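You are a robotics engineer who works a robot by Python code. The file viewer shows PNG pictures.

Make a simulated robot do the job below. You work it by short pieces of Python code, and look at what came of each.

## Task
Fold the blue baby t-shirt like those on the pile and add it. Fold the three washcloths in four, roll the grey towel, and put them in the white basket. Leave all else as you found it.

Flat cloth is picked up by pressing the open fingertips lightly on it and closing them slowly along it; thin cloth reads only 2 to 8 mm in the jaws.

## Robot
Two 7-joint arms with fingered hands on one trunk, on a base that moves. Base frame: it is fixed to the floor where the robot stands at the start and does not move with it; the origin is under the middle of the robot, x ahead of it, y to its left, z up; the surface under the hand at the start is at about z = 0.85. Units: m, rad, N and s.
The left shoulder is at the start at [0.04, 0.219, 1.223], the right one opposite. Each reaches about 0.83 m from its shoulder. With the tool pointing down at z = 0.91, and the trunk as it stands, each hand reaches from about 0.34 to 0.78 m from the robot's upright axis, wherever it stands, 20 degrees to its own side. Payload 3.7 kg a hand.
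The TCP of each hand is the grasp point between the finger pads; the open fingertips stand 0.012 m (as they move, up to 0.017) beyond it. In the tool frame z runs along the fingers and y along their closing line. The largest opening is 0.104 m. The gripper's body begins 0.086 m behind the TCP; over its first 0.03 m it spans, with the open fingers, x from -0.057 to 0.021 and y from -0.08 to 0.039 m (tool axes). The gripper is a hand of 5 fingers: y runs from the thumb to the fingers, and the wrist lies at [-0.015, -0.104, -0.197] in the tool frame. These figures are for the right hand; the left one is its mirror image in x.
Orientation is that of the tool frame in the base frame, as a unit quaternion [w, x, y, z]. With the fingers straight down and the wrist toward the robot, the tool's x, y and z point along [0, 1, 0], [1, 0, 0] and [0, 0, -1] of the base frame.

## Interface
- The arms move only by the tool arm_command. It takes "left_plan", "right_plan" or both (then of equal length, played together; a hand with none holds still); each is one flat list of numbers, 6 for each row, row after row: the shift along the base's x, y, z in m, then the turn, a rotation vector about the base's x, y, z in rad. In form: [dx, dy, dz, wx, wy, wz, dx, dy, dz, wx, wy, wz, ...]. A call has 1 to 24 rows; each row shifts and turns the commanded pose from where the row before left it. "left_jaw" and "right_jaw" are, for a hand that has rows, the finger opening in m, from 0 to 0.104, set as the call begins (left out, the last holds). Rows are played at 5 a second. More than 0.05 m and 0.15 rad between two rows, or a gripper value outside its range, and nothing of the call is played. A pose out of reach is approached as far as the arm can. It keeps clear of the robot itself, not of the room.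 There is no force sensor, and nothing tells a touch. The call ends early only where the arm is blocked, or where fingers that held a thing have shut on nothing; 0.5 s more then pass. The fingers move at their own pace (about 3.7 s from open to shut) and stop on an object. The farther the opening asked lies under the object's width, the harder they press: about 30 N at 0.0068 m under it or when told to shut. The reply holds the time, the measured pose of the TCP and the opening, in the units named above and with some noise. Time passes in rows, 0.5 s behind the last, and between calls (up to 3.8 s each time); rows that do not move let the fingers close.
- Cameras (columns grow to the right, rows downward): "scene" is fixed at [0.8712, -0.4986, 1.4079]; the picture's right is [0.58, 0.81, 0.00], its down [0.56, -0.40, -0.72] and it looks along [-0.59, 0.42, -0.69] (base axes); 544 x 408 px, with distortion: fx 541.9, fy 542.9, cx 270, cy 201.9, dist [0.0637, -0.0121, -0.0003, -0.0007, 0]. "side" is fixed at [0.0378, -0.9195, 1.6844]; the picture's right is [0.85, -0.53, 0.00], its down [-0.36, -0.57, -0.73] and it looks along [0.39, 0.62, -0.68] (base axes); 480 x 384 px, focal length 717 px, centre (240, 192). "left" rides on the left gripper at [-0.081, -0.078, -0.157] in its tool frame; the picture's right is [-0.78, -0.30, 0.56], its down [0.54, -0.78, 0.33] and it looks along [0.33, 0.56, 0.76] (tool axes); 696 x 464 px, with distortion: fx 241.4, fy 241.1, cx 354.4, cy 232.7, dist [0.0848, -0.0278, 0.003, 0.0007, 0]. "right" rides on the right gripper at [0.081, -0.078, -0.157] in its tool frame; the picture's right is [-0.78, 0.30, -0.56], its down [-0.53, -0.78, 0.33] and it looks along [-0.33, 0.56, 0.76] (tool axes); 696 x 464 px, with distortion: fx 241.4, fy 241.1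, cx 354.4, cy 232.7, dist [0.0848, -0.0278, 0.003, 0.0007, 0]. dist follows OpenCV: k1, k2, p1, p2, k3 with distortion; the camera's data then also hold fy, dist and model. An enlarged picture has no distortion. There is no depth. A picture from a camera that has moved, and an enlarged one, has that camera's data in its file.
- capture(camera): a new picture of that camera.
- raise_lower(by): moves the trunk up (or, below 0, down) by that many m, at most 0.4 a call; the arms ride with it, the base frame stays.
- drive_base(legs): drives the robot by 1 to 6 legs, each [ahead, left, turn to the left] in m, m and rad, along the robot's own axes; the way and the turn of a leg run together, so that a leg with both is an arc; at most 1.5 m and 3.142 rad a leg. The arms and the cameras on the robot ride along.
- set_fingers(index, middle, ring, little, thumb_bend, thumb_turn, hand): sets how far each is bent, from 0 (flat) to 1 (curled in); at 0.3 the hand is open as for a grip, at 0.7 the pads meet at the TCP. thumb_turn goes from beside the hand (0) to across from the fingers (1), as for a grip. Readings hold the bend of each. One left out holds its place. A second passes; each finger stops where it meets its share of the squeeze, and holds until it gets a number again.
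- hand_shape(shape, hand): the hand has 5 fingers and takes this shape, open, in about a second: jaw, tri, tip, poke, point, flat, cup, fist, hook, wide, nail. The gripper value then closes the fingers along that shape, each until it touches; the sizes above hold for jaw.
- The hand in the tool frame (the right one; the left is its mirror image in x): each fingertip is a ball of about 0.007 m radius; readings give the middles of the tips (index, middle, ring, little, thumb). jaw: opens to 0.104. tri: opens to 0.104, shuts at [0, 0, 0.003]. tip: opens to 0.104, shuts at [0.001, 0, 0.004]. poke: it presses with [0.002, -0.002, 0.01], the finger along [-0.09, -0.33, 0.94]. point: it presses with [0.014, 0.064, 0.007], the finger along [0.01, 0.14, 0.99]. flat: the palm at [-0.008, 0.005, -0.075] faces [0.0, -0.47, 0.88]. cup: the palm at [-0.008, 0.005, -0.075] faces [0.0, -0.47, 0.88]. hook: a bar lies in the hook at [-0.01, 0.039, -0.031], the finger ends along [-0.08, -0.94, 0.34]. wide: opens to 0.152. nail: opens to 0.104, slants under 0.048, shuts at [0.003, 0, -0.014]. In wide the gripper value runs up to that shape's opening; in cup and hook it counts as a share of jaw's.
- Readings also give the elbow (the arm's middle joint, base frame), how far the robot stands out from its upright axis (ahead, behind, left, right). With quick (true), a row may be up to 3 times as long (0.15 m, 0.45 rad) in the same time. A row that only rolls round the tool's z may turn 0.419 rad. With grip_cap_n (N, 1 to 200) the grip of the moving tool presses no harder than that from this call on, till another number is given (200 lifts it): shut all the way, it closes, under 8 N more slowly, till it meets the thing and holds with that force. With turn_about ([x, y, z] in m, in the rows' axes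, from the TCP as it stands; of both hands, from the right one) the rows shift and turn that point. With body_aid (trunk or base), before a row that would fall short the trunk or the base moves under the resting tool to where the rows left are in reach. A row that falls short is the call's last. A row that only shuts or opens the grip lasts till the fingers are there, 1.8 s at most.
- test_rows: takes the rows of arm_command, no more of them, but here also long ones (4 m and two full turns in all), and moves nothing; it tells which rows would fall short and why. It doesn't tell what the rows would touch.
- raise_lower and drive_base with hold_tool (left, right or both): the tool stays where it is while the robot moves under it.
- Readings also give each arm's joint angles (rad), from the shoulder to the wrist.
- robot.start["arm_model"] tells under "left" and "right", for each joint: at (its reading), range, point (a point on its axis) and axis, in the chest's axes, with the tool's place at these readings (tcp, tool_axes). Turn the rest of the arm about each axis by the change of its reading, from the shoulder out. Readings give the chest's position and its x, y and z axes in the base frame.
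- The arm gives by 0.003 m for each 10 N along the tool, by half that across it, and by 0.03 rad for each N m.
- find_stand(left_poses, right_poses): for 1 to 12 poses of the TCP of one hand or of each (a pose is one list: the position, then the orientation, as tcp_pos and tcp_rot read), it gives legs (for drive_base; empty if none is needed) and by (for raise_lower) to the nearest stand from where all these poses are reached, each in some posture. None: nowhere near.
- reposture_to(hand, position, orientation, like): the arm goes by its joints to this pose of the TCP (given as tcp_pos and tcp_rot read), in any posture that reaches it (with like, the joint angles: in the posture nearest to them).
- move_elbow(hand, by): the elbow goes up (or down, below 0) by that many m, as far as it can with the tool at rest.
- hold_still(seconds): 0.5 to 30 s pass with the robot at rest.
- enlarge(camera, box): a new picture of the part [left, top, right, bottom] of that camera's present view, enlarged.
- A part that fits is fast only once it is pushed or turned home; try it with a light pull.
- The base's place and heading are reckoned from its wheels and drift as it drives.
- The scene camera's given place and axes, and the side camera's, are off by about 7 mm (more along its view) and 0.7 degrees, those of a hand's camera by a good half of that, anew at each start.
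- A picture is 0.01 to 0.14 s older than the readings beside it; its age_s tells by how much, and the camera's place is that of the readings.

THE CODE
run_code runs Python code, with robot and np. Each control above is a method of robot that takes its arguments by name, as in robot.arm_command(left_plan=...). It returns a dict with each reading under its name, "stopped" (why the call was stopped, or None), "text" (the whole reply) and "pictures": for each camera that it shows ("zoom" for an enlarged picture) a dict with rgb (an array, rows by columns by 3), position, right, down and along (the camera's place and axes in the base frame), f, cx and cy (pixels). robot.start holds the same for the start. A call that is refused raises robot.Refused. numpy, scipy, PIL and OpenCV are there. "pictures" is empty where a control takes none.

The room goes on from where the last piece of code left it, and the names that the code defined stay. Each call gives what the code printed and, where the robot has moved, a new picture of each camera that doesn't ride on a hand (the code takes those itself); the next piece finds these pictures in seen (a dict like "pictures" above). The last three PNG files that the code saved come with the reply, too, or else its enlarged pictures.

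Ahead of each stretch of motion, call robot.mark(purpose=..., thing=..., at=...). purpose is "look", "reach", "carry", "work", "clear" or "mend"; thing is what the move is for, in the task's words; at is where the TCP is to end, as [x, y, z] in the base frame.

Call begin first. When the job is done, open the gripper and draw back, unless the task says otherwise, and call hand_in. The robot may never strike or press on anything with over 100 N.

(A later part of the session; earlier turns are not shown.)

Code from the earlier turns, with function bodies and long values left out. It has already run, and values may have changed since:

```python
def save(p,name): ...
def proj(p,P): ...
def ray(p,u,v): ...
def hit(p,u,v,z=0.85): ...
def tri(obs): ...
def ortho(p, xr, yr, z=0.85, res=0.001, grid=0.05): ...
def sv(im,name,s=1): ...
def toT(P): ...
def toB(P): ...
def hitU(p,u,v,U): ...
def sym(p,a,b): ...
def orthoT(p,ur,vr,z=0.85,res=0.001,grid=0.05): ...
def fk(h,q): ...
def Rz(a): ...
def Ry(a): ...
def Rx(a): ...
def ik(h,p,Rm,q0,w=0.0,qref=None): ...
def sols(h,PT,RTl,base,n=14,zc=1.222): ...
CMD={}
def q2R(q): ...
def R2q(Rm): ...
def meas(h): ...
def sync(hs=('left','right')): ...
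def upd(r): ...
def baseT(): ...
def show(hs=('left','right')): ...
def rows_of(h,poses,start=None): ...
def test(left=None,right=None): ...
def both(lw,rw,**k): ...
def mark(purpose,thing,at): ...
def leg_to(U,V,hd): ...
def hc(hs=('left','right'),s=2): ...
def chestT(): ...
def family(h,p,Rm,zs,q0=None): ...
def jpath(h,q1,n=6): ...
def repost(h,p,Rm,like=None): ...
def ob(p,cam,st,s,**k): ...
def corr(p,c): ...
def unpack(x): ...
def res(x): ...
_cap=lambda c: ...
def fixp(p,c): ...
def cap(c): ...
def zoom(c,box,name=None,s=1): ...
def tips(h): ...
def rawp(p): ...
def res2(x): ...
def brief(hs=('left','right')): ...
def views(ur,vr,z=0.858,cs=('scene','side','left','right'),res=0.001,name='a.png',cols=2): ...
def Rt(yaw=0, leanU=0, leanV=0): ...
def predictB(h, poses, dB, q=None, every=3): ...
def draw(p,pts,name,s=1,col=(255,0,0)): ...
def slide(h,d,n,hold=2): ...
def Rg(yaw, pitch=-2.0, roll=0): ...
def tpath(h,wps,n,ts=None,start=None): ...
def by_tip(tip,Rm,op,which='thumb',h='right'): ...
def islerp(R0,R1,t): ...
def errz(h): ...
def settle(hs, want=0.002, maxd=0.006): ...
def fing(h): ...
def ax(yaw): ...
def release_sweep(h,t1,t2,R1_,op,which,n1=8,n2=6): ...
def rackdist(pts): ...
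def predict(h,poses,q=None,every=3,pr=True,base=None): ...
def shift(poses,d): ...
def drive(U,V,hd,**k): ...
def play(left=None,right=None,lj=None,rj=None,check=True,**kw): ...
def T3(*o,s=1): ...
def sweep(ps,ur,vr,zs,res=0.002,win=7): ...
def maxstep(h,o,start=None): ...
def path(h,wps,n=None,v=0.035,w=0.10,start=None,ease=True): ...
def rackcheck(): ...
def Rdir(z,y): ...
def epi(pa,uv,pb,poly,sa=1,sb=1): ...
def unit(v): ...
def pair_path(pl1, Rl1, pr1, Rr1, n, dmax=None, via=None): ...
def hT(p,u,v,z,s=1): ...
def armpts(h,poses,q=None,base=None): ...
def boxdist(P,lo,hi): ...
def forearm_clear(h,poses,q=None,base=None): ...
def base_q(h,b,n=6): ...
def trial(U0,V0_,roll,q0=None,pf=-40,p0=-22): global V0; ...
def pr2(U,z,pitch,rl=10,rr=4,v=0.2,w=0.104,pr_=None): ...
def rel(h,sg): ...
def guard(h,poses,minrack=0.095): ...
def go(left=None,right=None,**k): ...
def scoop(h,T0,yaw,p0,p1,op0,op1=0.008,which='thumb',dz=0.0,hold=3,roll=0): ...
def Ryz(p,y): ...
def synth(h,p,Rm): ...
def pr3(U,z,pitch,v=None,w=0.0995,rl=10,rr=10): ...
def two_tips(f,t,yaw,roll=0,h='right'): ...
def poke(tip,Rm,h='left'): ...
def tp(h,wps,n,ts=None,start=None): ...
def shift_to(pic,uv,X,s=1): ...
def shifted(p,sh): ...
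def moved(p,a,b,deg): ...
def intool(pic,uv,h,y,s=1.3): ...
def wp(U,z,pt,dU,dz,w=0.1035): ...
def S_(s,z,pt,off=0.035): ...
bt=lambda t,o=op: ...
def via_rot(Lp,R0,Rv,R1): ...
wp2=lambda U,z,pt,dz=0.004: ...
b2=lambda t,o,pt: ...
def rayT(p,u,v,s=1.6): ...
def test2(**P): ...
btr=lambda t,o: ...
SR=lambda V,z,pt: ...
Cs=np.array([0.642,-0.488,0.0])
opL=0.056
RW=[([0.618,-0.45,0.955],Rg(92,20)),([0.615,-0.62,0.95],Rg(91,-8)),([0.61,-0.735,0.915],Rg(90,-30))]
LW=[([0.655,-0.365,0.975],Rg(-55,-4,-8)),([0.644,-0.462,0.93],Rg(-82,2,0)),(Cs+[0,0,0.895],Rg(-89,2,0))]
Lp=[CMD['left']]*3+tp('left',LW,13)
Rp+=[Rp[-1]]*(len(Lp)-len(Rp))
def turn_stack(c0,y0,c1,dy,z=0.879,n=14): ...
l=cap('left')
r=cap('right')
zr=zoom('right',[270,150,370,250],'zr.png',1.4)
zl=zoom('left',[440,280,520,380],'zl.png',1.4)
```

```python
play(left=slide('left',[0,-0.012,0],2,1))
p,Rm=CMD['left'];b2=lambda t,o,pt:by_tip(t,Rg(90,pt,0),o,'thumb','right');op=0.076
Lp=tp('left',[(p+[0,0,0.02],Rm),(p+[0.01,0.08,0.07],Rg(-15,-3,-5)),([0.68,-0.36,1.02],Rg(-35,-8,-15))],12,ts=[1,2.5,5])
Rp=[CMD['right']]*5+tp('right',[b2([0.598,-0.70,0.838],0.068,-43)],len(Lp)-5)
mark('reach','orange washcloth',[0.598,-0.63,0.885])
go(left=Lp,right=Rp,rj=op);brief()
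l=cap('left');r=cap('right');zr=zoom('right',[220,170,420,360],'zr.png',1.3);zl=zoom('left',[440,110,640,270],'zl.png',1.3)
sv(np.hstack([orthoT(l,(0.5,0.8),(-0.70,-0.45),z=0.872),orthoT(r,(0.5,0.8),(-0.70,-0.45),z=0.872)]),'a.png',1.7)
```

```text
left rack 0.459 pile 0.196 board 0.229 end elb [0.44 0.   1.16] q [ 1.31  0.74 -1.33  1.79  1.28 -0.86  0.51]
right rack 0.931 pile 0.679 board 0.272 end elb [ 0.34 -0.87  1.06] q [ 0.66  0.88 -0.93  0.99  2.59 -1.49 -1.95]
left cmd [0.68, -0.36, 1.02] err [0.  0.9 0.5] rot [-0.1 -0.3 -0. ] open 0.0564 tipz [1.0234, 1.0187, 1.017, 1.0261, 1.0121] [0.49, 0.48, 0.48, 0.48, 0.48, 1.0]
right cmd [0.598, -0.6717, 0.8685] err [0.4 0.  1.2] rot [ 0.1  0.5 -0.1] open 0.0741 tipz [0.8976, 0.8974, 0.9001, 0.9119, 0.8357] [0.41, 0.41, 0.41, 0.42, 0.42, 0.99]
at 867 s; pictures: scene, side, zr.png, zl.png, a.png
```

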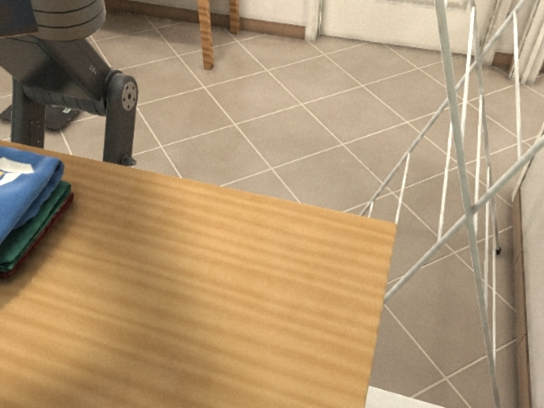

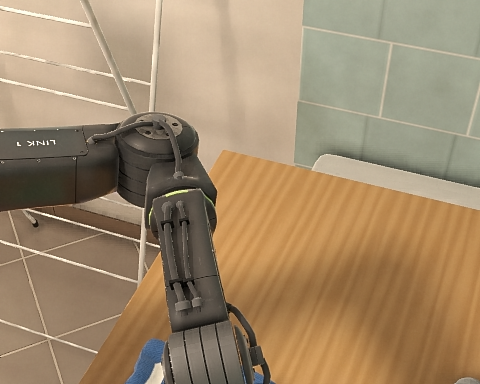

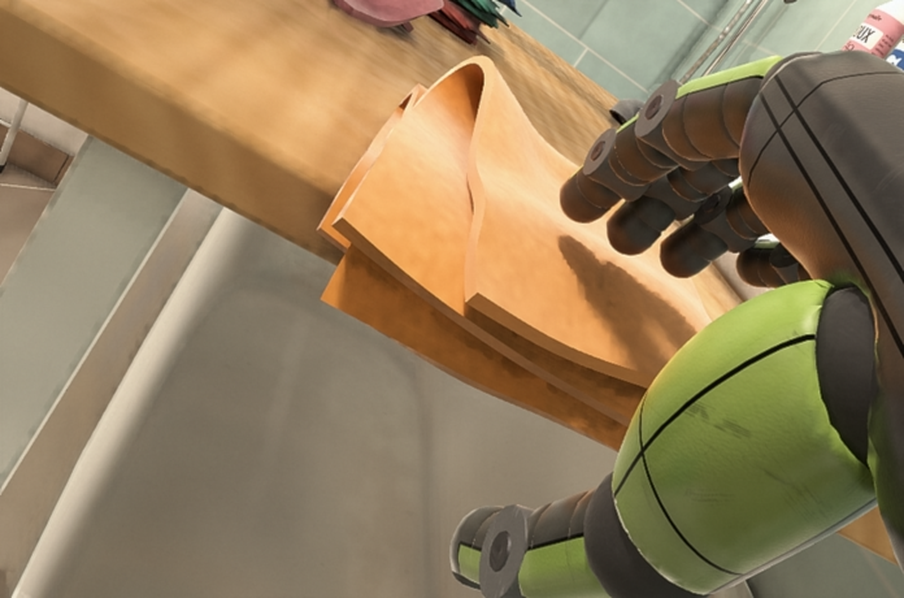

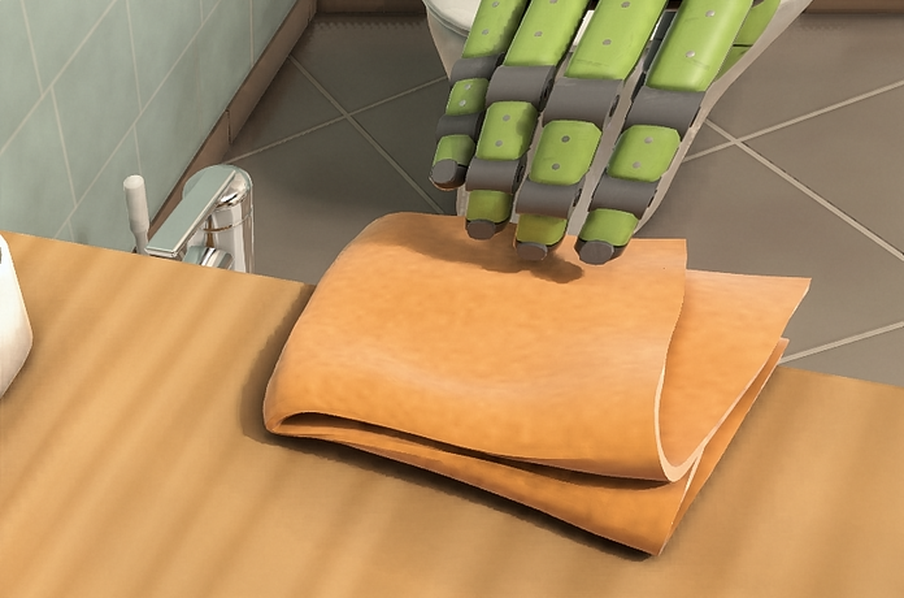

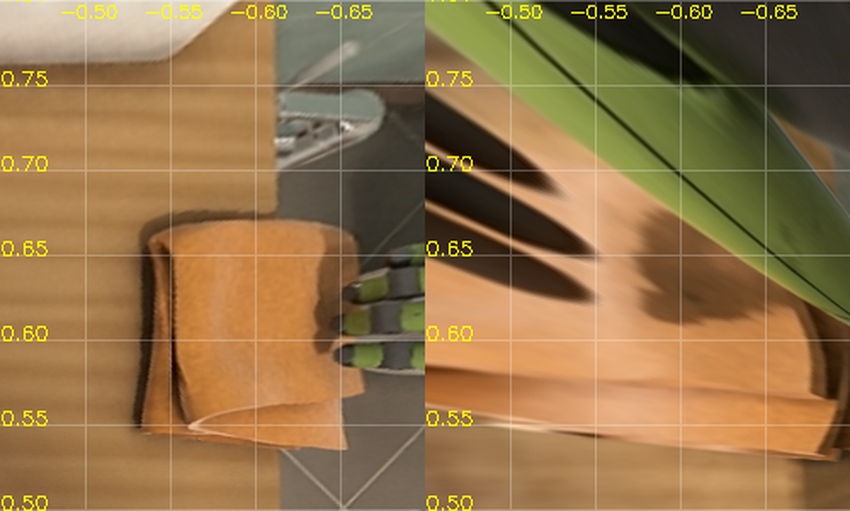

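```python
Uq=0.60
Rp=tp('right',[b2([Uq,-0.672,0.826],op,-48),b2([Uq,-0.652,0.829],op,-48),b2([Uq,-0.642,0.838],op,-47)],7)
go(right=Rp,rj=op);brief(['right'])
z1=zoom('right',[220,170,440,380])
def close_stack(Uq,op=0.076):
    rows=[];n=12
    for i in range(n):
        s=(i+1)/n;o_=max(op-0.0056*(i+1),0.010);pt=-47+5*s
        zf=0.905+0.004*np.sin(np.pi*s)-0.012*s*s
        zt=zf-(o_+0.015)*np.sin(np.radians(-pt))
        rows.append(b2([Uq,-0.642+0.002*s+0.004*max(0,s-0.7)/0.3,zt],o_,pt))
    return rows+[rows[-1]]*2
play(right=close_stack(Uq),rj=0.0);brief(['right'])
zl=zoom('left',[440,110,640,270],'zl.png',1.3);zr=zoom('right',[220,170,440,380]);sv(np.vstack([z1['rgb'],zr['rgb']]),'c.png',1.2)
```

```text
right rack 0.928 pile 0.629 board 0.218 end elb [ 0.34 -0.85  1.04] q [ 0.59  0.8  -0.84  1.1   2.56 -1.4  -1.9 ]
right cmd [0.6, -0.6132, 0.8733] err [-0.2  0.   1.2] rot [0.3 0.6 0.1] open 0.0741 tipz [0.9049, 0.9047, 0.9071, 0.9184, 0.8383] [0.41, 0.41, 0.41, 0.42, 0.42, 0.99]
right cmd [0.6, -0.6287, 0.8869] err [ 0.3 -0.5  1.6] rot [0.4 0.4 0.1] open 0.0 tipz [0.888, 0.8886, 0.8885, 0.8978, 0.8735] [0.68, 0.71, 0.71, 0.72, 0.65, 1.0]
at 873 s; pictures: scene, side, zl.png, c.png
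```

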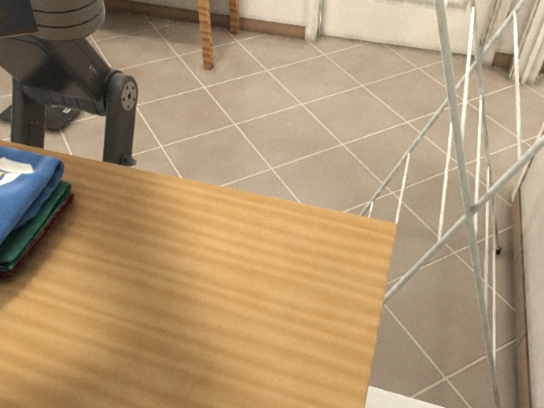

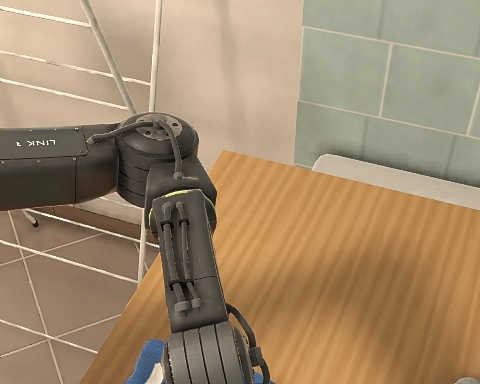

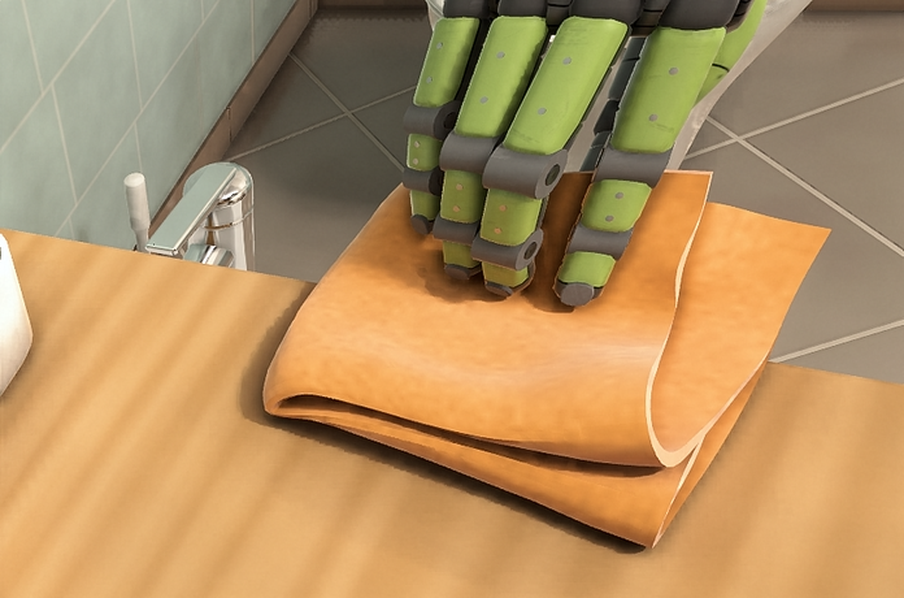

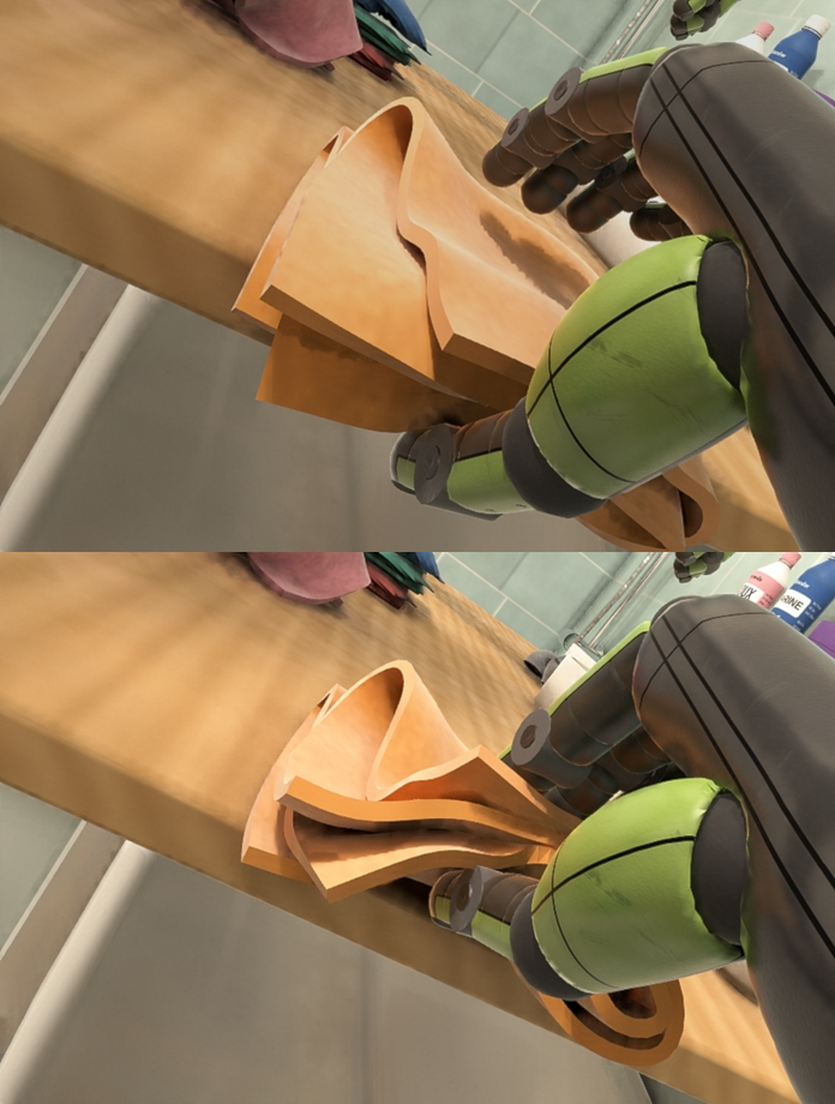

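```python
z0=zoom('right',[290,245,380,315])
mark('carry','orange washcloth',[0.84,-0.34,0.89])
go(right=tp('right',[([0.604,-0.612,0.915],Rg(86,-41,0)),([0.614,-0.59,0.945],Rg(76,-40,0))],5));brief(['right'])
zl=zoom('left',[420,70,640,270]);zr=zoom('right',[240,200,440,400]);sv(np.vstack([zl['rgb'],zr['rgb']]),'c.png',1.2);sv(z0['rgb'],'b.png',1.2)
```

```text
right rack 0.928 pile 0.603 board 0.241 end elb [ 0.3  -0.89  1.07] q [ 0.49  0.99 -0.7   1.61  2.42 -0.92 -1.53]
right cmd [0.614, -0.59, 0.945] err [ 0.4 -0.3  1.3] rot [0.4 0.1 0. ] open 0.0 tipz [0.9455, 0.9448, 0.9463, 0.9561, 0.9336] [0.68, 0.7, 0.71, 0.72, 0.66, 1.0]
at 875 s; pictures: scene, side, c.png, b.png
```

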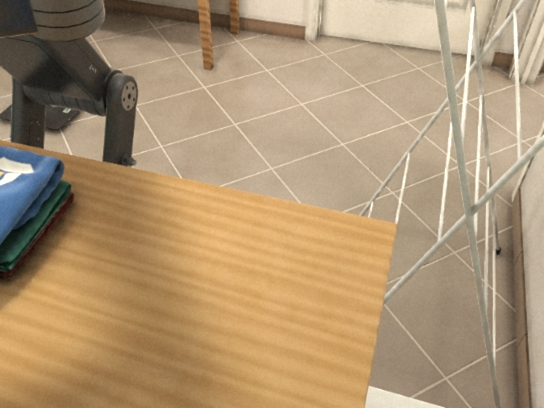

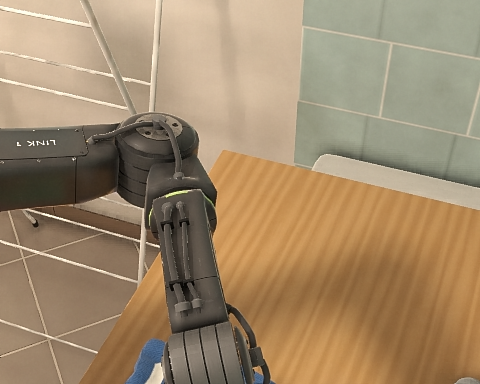

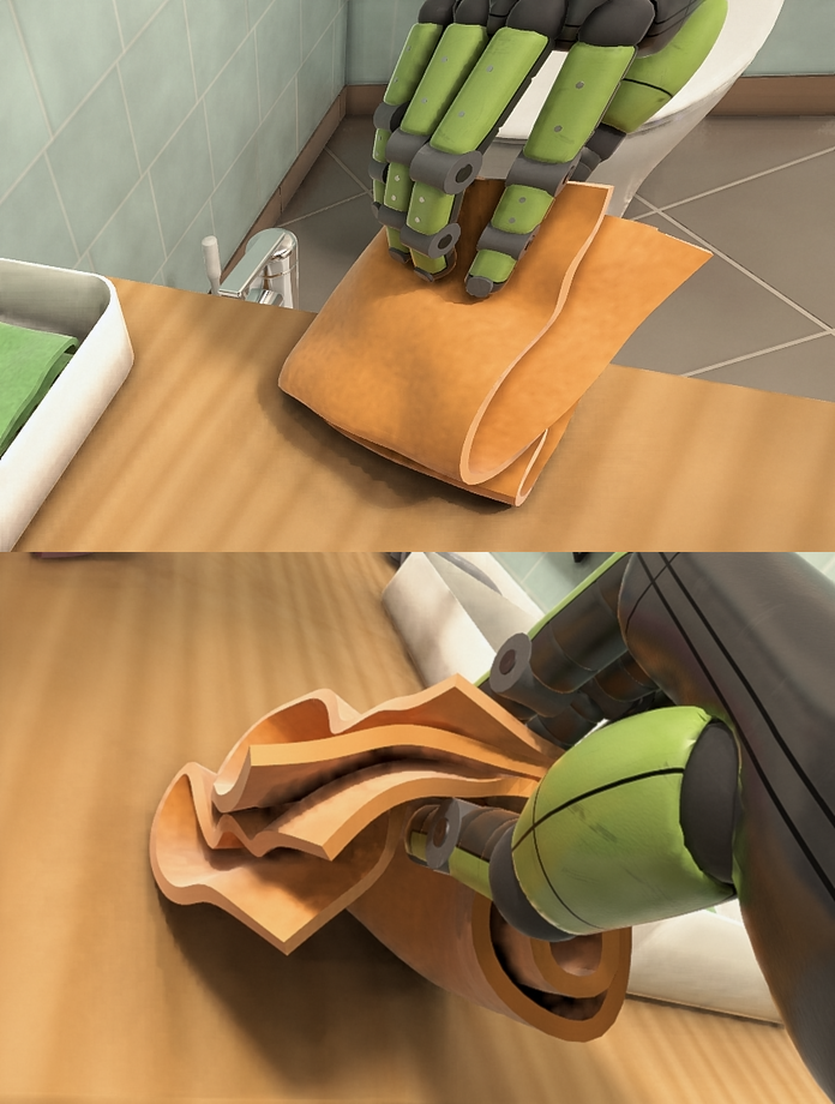

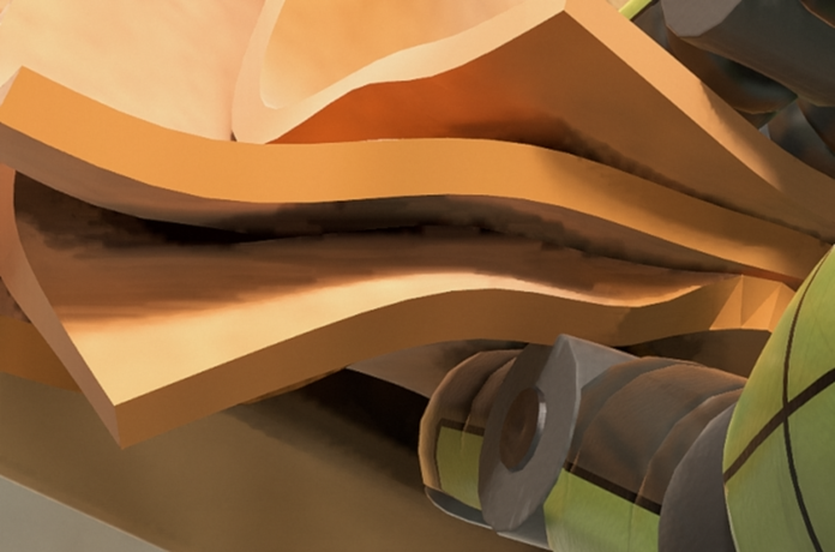

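```python
Vp=-0.340
RW=[([0.645,-0.555,1.005],Rg(58,-31,0)),([0.73,-0.46,1.06],Rg(30,-29,0)),([0.84,-0.355,1.05],Rg(6,-39,0)),([0.905,Vp+0.012,0.992],Rg(0,-43,0))]
Rp=tp('right',RW,17);print(len(Rp),test2(right=Rp));q=predict('right',Rp,every=4)
A=tp('right',[([0.910,Vp+0.014,0.973],Rg(0,-43,0)),([0.885,Vp+0.014,0.95],Rg(0,-38,0)),([0.860,Vp+0.01,0.922],Rg(0,-29,0)),([0.848,Vp+0.004,0.905],Rg(0,-23,0)),([0.842,Vp,0.891],Rg(0,-19,0))],10,start=Rp[-1]);predict('right',A,q=q,every=3)
print(test2(right=Rp+A))
LW=[([0.70,-0.25,1.05],Rg(-33,-10,-17)),([0.74,-0.12,1.04],Rg(-32,-14,-20))];Lp=tp('left',LW,10);guard('left',Lp)
```

```text
19 right hand would fall short: row 14, 15, 16, 17, 18, 19 (row 14: the arm would meet the other arm; short by 0.015 m and 0.035 rad; the last pose is in reach with the trunk moved by -0.1 m; with body_aid the robot looks for a place from which the rows are in reach)
0 [ 0.615 -0.589  0.954] elb [ 0.303 -0.897  1.079] q [ 0.51  1.03 -0.72  1.66  2.4  -0.86 -1.46] e 0.0000
4 [ 0.64  -0.561  0.999] elb [ 0.322 -0.908  1.12 ] q [ 0.77  1.11 -0.95  1.91  1.95 -0.51 -0.8 ] e 0.0001
8 [ 0.717 -0.473  1.058] elb [ 0.415 -0.814  1.071] q [ 0.89  0.66 -0.85  1.97  0.64 -0.93  0.52] e 0.0000
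12 [ 0.829 -0.362  1.052] elb [ 0.471 -0.634  1.052] q [ 0.96  0.06 -0.95  1.42 -0.2  -1.07  0.98] e 0.0000
16 [ 0.89  -0.331  1.015] elb [ 0.476 -0.559  1.078] q [ 1.05 -0.18 -0.99  0.87 -0.49 -0.88  1.29] e 0.0000
18 [ 0.905 -0.328  0.992] elb [ 0.475 -0.537  1.089] q [ 1.08 -0.25 -1.02  0.65 -0.59 -0.78  1.44] e 0.0000
right rack 0.885 worst err 0.0001 lowest elbow over board 1.05 end elb [ 0.475 -0.537  1.089] q [ 1.08 -0.25 -1.02  0.65 -0.59 -0.78  1.44]
0 [ 0.909 -0.327  0.986] elb [ 0.474 -0.529  1.094] q [ 1.09 -0.27 -1.03  0.57 -0.62 -0.75  1.49] e 0.0000
3 [ 0.888 -0.326  0.953] elb [ 0.467 -0.537  1.075] q [ 1.02 -0.25 -1.03  0.66 -0.55 -0.79  1.41] e 0.0000
6 [ 0.851 -0.334  0.91 ] elb [ 0.462 -0.552  1.057] q [ 0.96 -0.2  -0.96  0.8  -0.26 -0.92  1.13] e 0.0000
9 [ 0.842 -0.34   0.891] elb [ 0.462 -0.552  1.057] q [ 0.96 -0.2  -0.94  0.78 -0.17 -0.94  1.05] e 0.0000
right rack 0.896 worst err 0.0000 lowest elbow over board 1.06 end elb [ 0.462 -0.552  1.057] q [ 0.96 -0.2  -0.94  0.78 -0.17 -0.94  1.05]
right hand would fall short: row 7, 8, 9, 10, 11, 12, 13, 14, 15 (row 7: the arm would meet the other arm; short by 0.014 m and 0.035 rad; the last pose is in reach with the trunk moved by -0.15 m; with body_aid the robot looks for a place from which the rows are in reach)
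left rack 0.368 pile 0.249 board 0.312 end elb [0.37 0.07 1.17] q [ 1.19  1.03 -1.08  1.3   2.02 -0.97 -0.45]
at 875 s; pictures: scene, side
```

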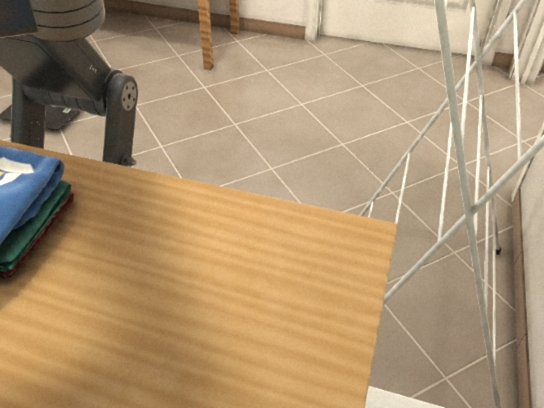

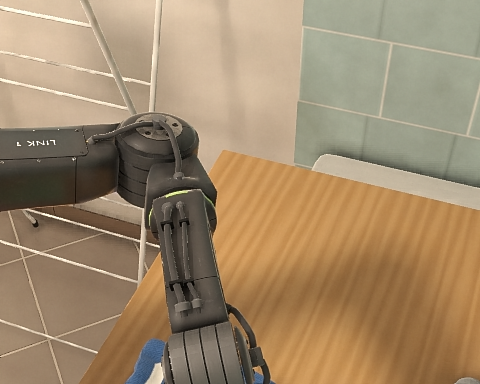

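```python
Lp2=Lp+[Lp[-1]]*(len(Rp)-len(Lp))
t=test2(left=Lp2+[Lp[-1]]*len(A),right=Rp+A);print(t)
if t.startswith('every'):
    go(left=Lp2,right=Rp);brief()
    l=cap('left');r=cap('right');sv(l['rgb'],'l.png',1.5);sv(r['rgb'],'r.png',1.5)
    sv(np.hstack([orthoT(l,(0.72,1.02),(-0.60,-0.15),z=0.88),orthoT(r,(0.72,1.02),(-0.60,-0.15),z=0.882)]),'a.png',1.4)
```

```text
every row is in reach
left rack 0.368 pile 0.249 board 0.312 end elb [0.37 0.07 1.17] q [ 1.19  1.03 -1.08  1.3   2.02 -0.97 -0.45]
right rack 0.885 pile 0.210 board 0.200 end elb [ 0.47 -0.54  1.09] q [ 1.08 -0.25 -1.02  0.65 -0.59 -0.78  1.44]
left cmd [0.74, -0.12, 1.04] err [0.1 0.6 0.2] rot [-0.1  0.1  0. ] open 0.0564 tipz [1.0471, 1.0411, 1.0379, 1.0455, 1.0285] [0.49, 0.48, 0.48, 0.48, 0.48, 1.0]
right cmd [0.905, -0.328, 0.992] err [-0.  -0.6  1.3] rot [0.3 0.  0.1] open 0.0 tipz [0.9922, 0.9927, 0.9929, 1.0026, 0.9799] [0.68, 0.7, 0.71, 0.72, 0.66, 1.0]
at 880 s; pictures: scene, side, l.png, r.png, a.png
```

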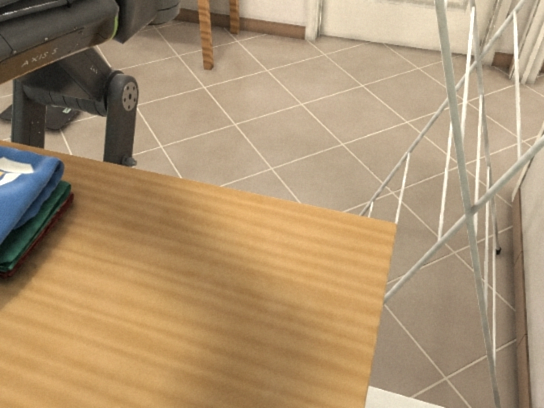

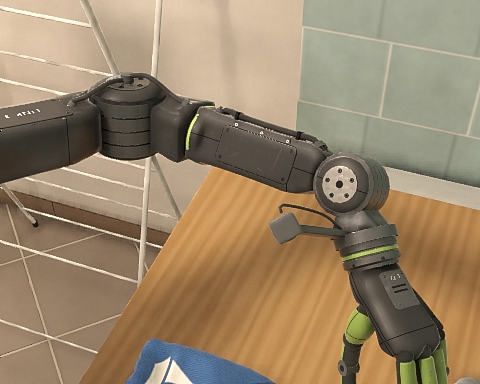

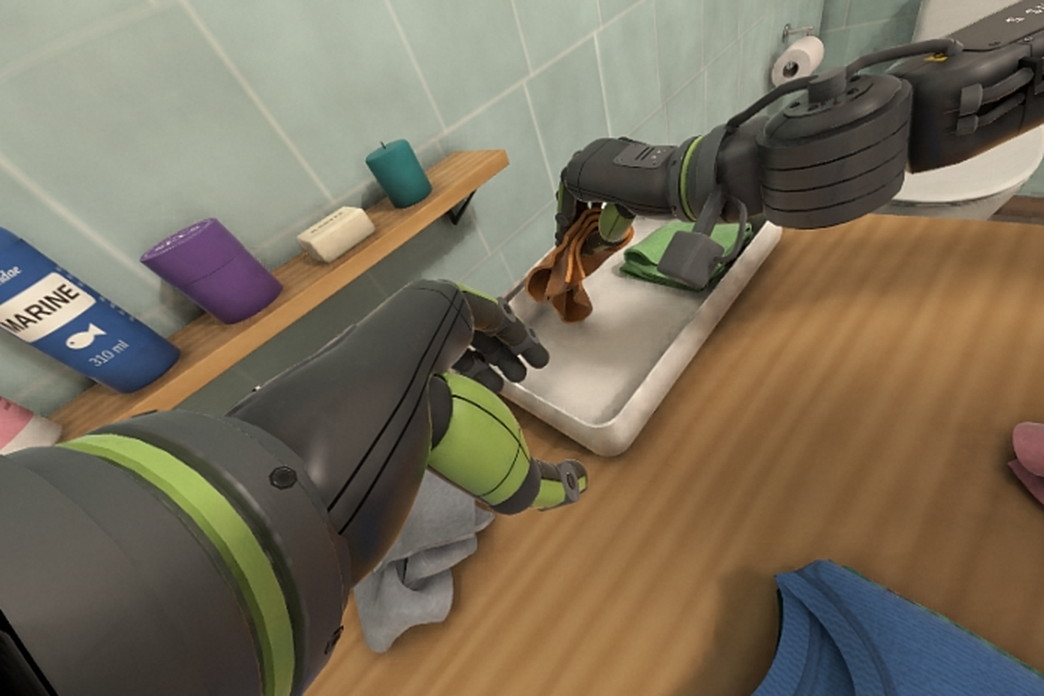

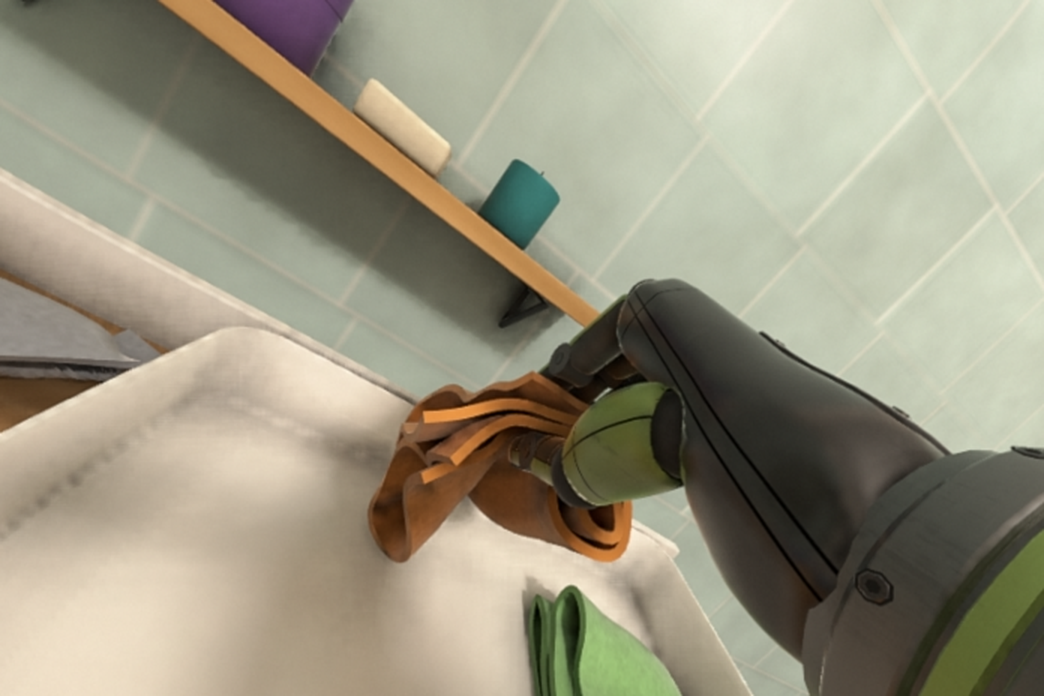

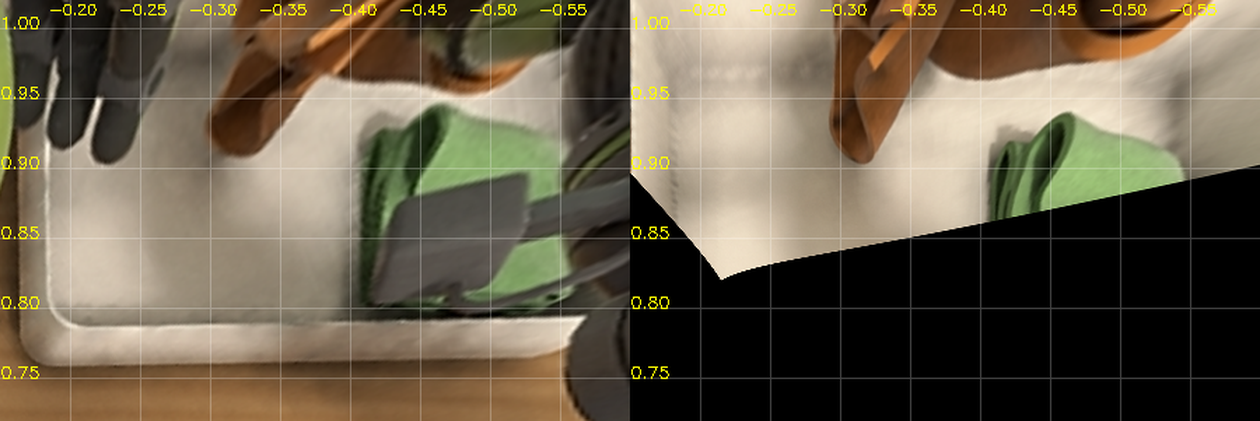

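```python
zl=zoom('left',[330,110,450,230],'zl.png',1.4);zr=zoom('right',[220,220,450,400],'zr.png',1.4)
T3((l,575,320),(r,400,560),s=1.5)
T3((l,632,240),(r,610,555),s=1.5)
```

```text
[ 0.963 -0.344  0.826] [0.0039, 0.0039]
[ 0.842 -0.355  0.986] [0.0038, 0.0038]
at 880 s; pictures: zl.png, zr.png
```

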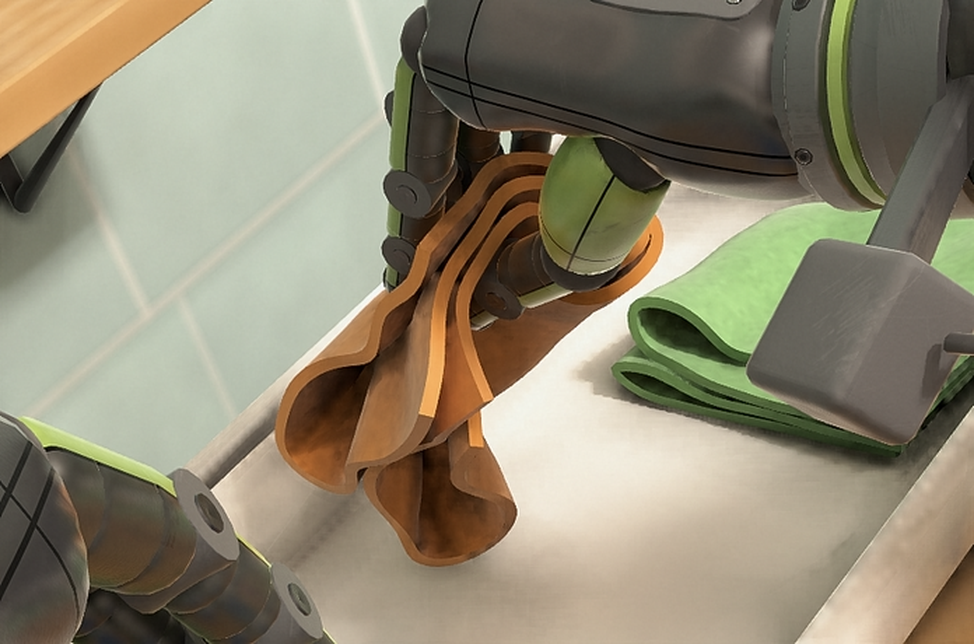

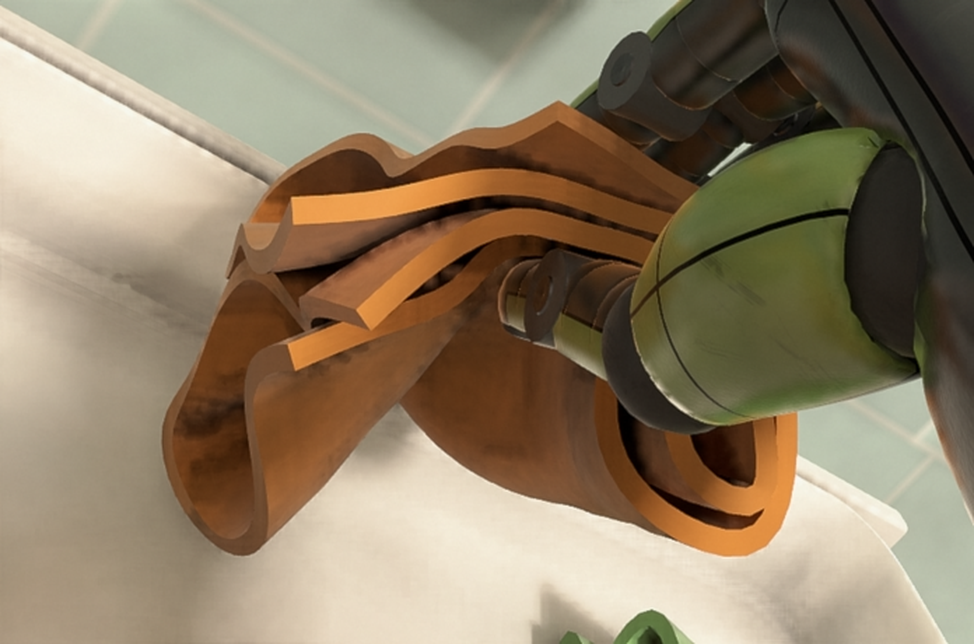

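```python
T3((zl,477,445),(zr,293,352),s=1.4);T3((zl,427,415),(zr,293,210),s=1.4);T3((zl,487,400),(zr,365,322),s=1.4)
RW=[([0.915,Vp+0.014,0.972],Rg(0,-43,0)),([0.888,Vp+0.014,0.95],Rg(0,-38,0)),([0.862,Vp+0.010,0.922],Rg(0,-29,0))]
go(right=tp('right',RW,8));brief(['right'])
zl=zoom('left',[330,140,460,270],'zl.png',1.4);zr=zoom('right',[190,200,470,420],'zr.png',1.4)
```

```text
[ 0.87  -0.287  0.96 ] [0.0008, 0.0008]
[ 0.87  -0.272  0.983] [0.0011, 0.0011]
[ 0.866 -0.293  0.974] [0.0008, 0.0008]
right rack 0.897 pile 0.189 board 0.188 end elb [ 0.49 -0.56  1.09] q [ 1.13 -0.14 -1.38  0.79 -0.07 -0.93  1.42]
right cmd [0.862, -0.33, 0.922] err [-0.3 -0.2  0.6] rot [ 0.2 -0.2  0.1] open 0.0 tipz [0.9214, 0.9205, 0.9224, 0.9335, 0.9114] [0.69, 0.7, 0.71, 0.72, 0.66, 1.0]
at 882 s; pictures: scene, side, zl.png, zr.png
```

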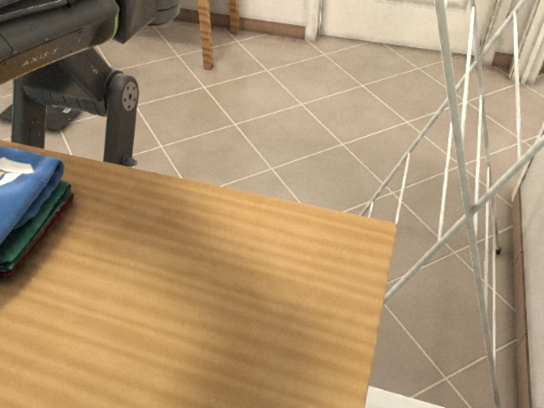

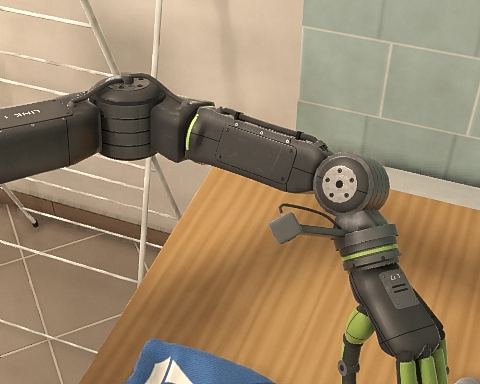

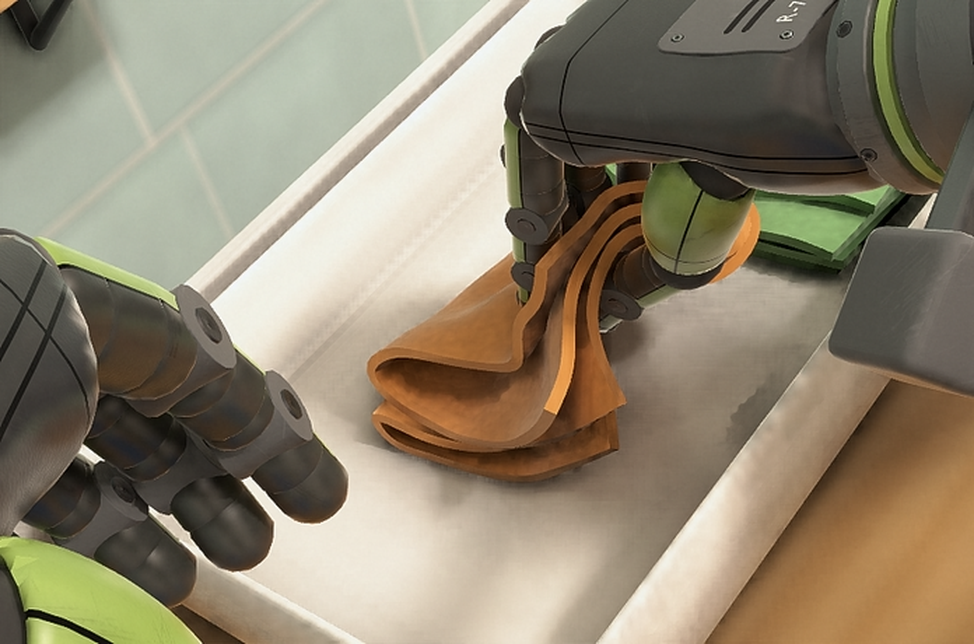

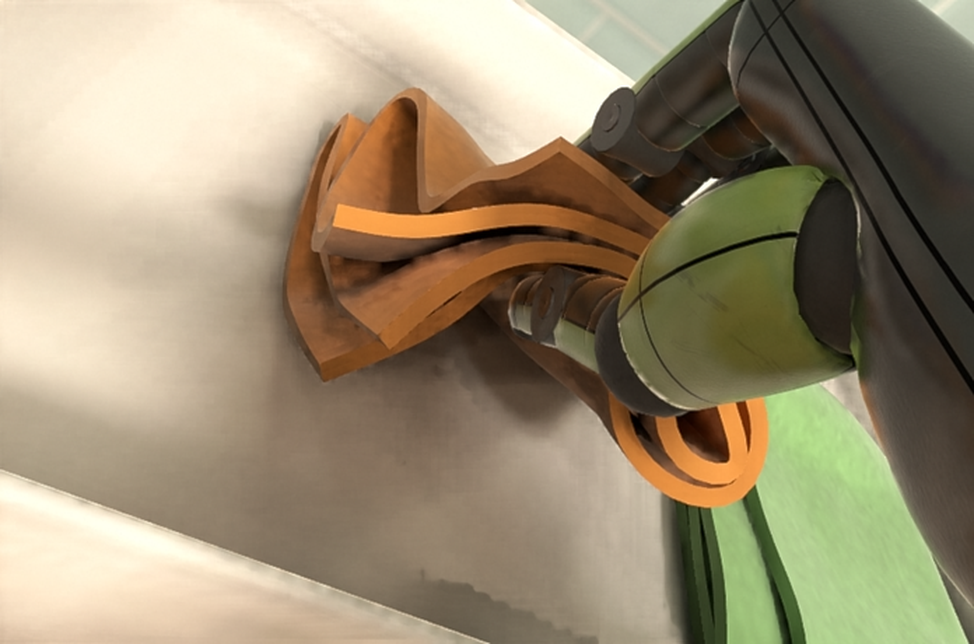

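```python
go(right=tp('right',[([0.847,Vp+0.004,0.905],Rg(0,-23,0)),([0.840,Vp+0.002,0.891],Rg(0,-19,0))],4));brief(['right'])
z1=zoom('left',[330,140,460,270])
def rel_basket():
    p,Rm=CMD['right']
    return [(p+np.array(d),Rg(0,pt,0)) for d,pt in [((0,0,0),-18),((0,0,0.001),-17),((0,0,0.002),-16),((-0.001,0,0.003),-15),((-0.004,0,0.005),-13),((-0.010,0,0.008),-11),((-0.016,0,0.014),-10),((-0.020,0,0.028),-10),((-0.022,0,0.05),-10)]]
rows=rel_basket()
mark('clear','orange washcloth',rows[-1][0])
go(right=rows,rj=0.045);brief(['right'])
l=cap('left');r=cap('right');zl=zoom('left',[330,140,460,270]);sv(np.vstack([z1['rgb'],zl['rgb']]),'c.png',1.2);zr=zoom('right',[190,200,470,420],'zr.png',1.3)
sv(np.hstack([orthoT(l,(0.72,1.02),(-0.60,-0.15),z=0.875),orthoT(r,(0.72,1.02),(-0.60,-0.15),z=0.878)]),'a.png',1.4)
```

```text
right rack 0.898 pile 0.195 board 0.190 end elb [ 0.49 -0.57  1.09] q [ 1.14 -0.11 -1.4   0.81  0.17 -0.96  1.31]
right cmd [0.84, -0.338, 0.891] err [-0.5 -0.8  1.3] rot [-0.2 -0.2 -0.1] open 0.0 tipz [0.8886, 0.8893, 0.892, 0.9042, 0.8834] [0.7, 0.7, 0.71, 0.72, 0.66, 1.0]
right rack 0.888 pile 0.201 board 0.193 end elb [ 0.51 -0.59  1.13] q [ 1.26 -0.07 -1.38  0.95  0.46 -1.14  1.16]
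right cmd [0.818, -0.338, 0.941] err [-0.5 -0.9  1. ] rot [ 0.1 -0.2 -0. ] open 0.0459 tipz [0.9428, 0.9436, 0.9483, 0.9599, 0.9335] [0.53, 0.53, 0.53, 0.53, 0.52, 1.0]
at 886 s; pictures: scene, side, c.png, zr.png, a.png
```

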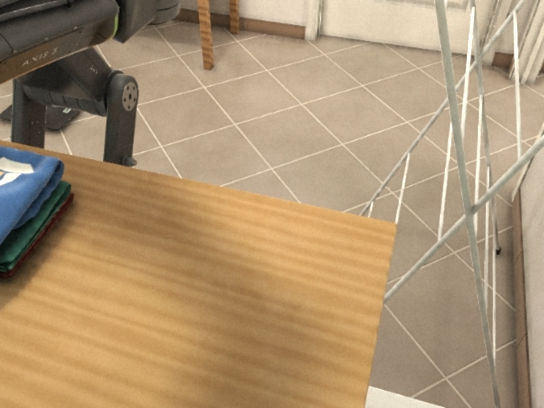

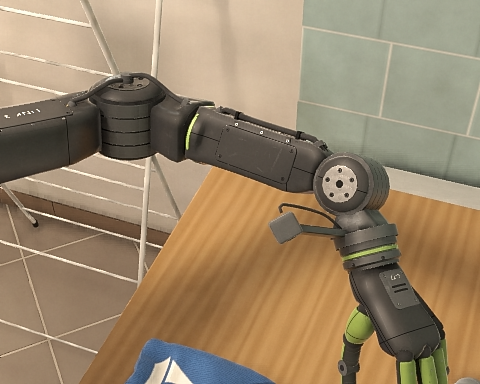

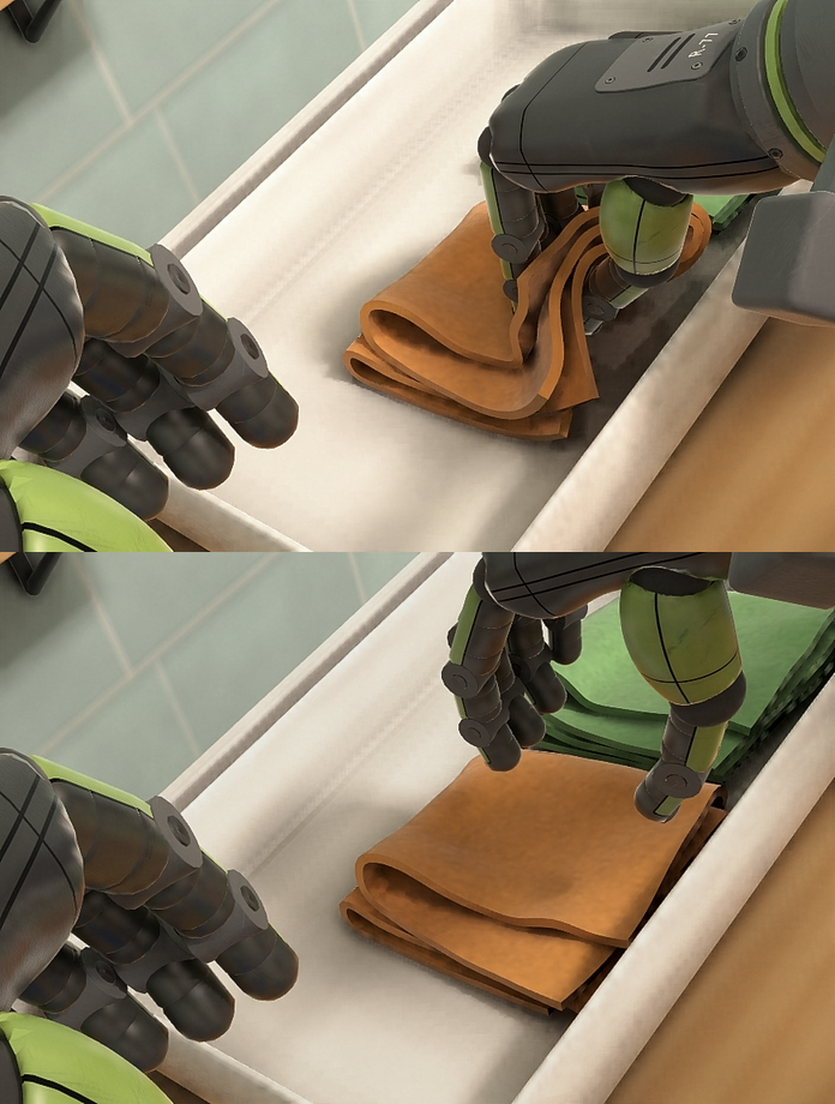

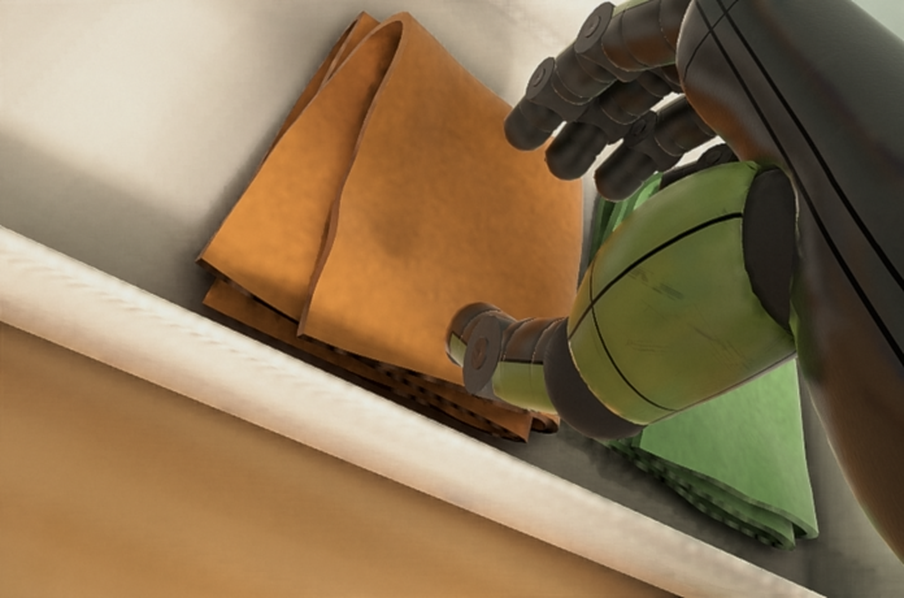

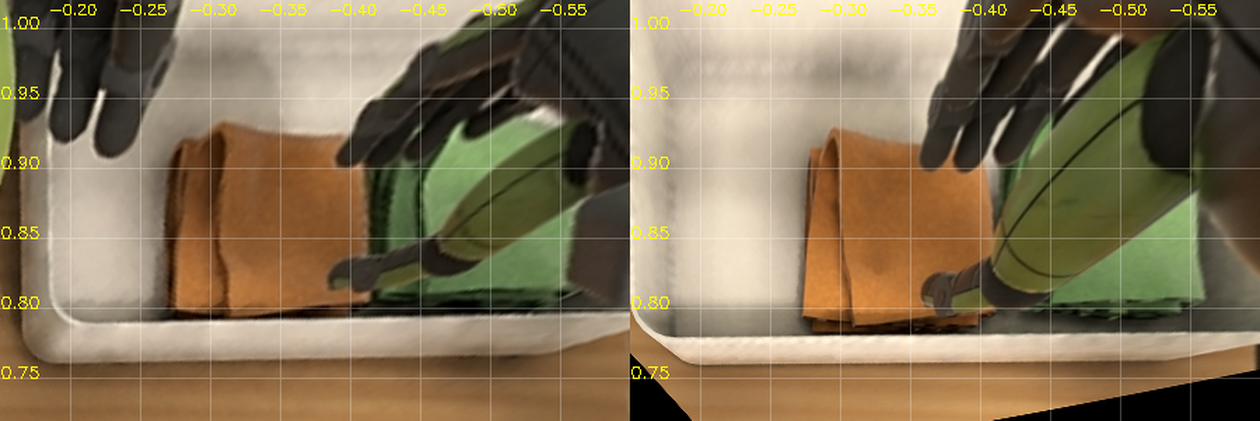

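```python
RW=[([0.78,-0.39,1.0],Rg(12,-10,0)),([0.66,-0.49,1.02],Rg(50,-6,0)),([0.57,-0.54,0.99],Rg(85,-4,0))]
Rp=tp('right',RW,16)
LW=[([0.68,-0.17,1.07],Rg(-45,-8,-12)),([0.58,-0.27,1.03],Rg(-70,0,-4))]
Lp=[CMD['left']]*4+tp('left',LW,len(Rp)-4)
print(len(Rp),len(Lp),test2(left=Lp,right=Rp))
mark('reach','pink washcloth',[0.47,-0.35,0.90])
go(left=Lp,right=Rp,lj=0.05,rj=0.04);brief()
l=cap('left');r=cap('right');sv(l['rgb'],'l.png',1.5);sv(r['rgb'],'r.png',1.5)
sv(np.hstack([orthoT(l,(0.33,0.60),(-0.47,-0.20),z=0.86,res=0.0005),orthoT(r,(0.33,0.60),(-0.47,-0.20),z=0.862,res=0.0005)]),'a.png',1.2)
```

```text
21 21 every row is in reach
left rack 0.353 pile 0.266 board 0.313 end elb [0.39 0.06 1.18] q [ 1.32  0.98 -1.24  1.98  1.72 -1.13 -0.27]
right rack 0.888 pile 0.257 board 0.271 end elb [ 0.39 -0.88  1.17] q [ 1.26  1.   -1.34  1.96  1.82 -1.   -0.66]
left cmd [0.58, -0.27, 1.03] err [0.3 0.8 0.3] rot [ 0.1 -0.  -0.1] open 0.0495 tipz [1.027, 1.0248, 1.0272, 1.0398, 1.0274] [0.51, 0.51, 0.51, 0.51, 0.51, 1.0]
right cmd [0.57, -0.54, 0.99] err [ 0.2 -1.   0.7] rot [ 0.3  0.4 -0.4] open 0.0378 tipz [0.9882, 0.9887, 0.9925, 1.0045, 0.9857] [0.54, 0.55, 0.55, 0.54, 0.56, 1.0]
at 891 s; pictures: scene, side, l.png, r.png, a.png
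```

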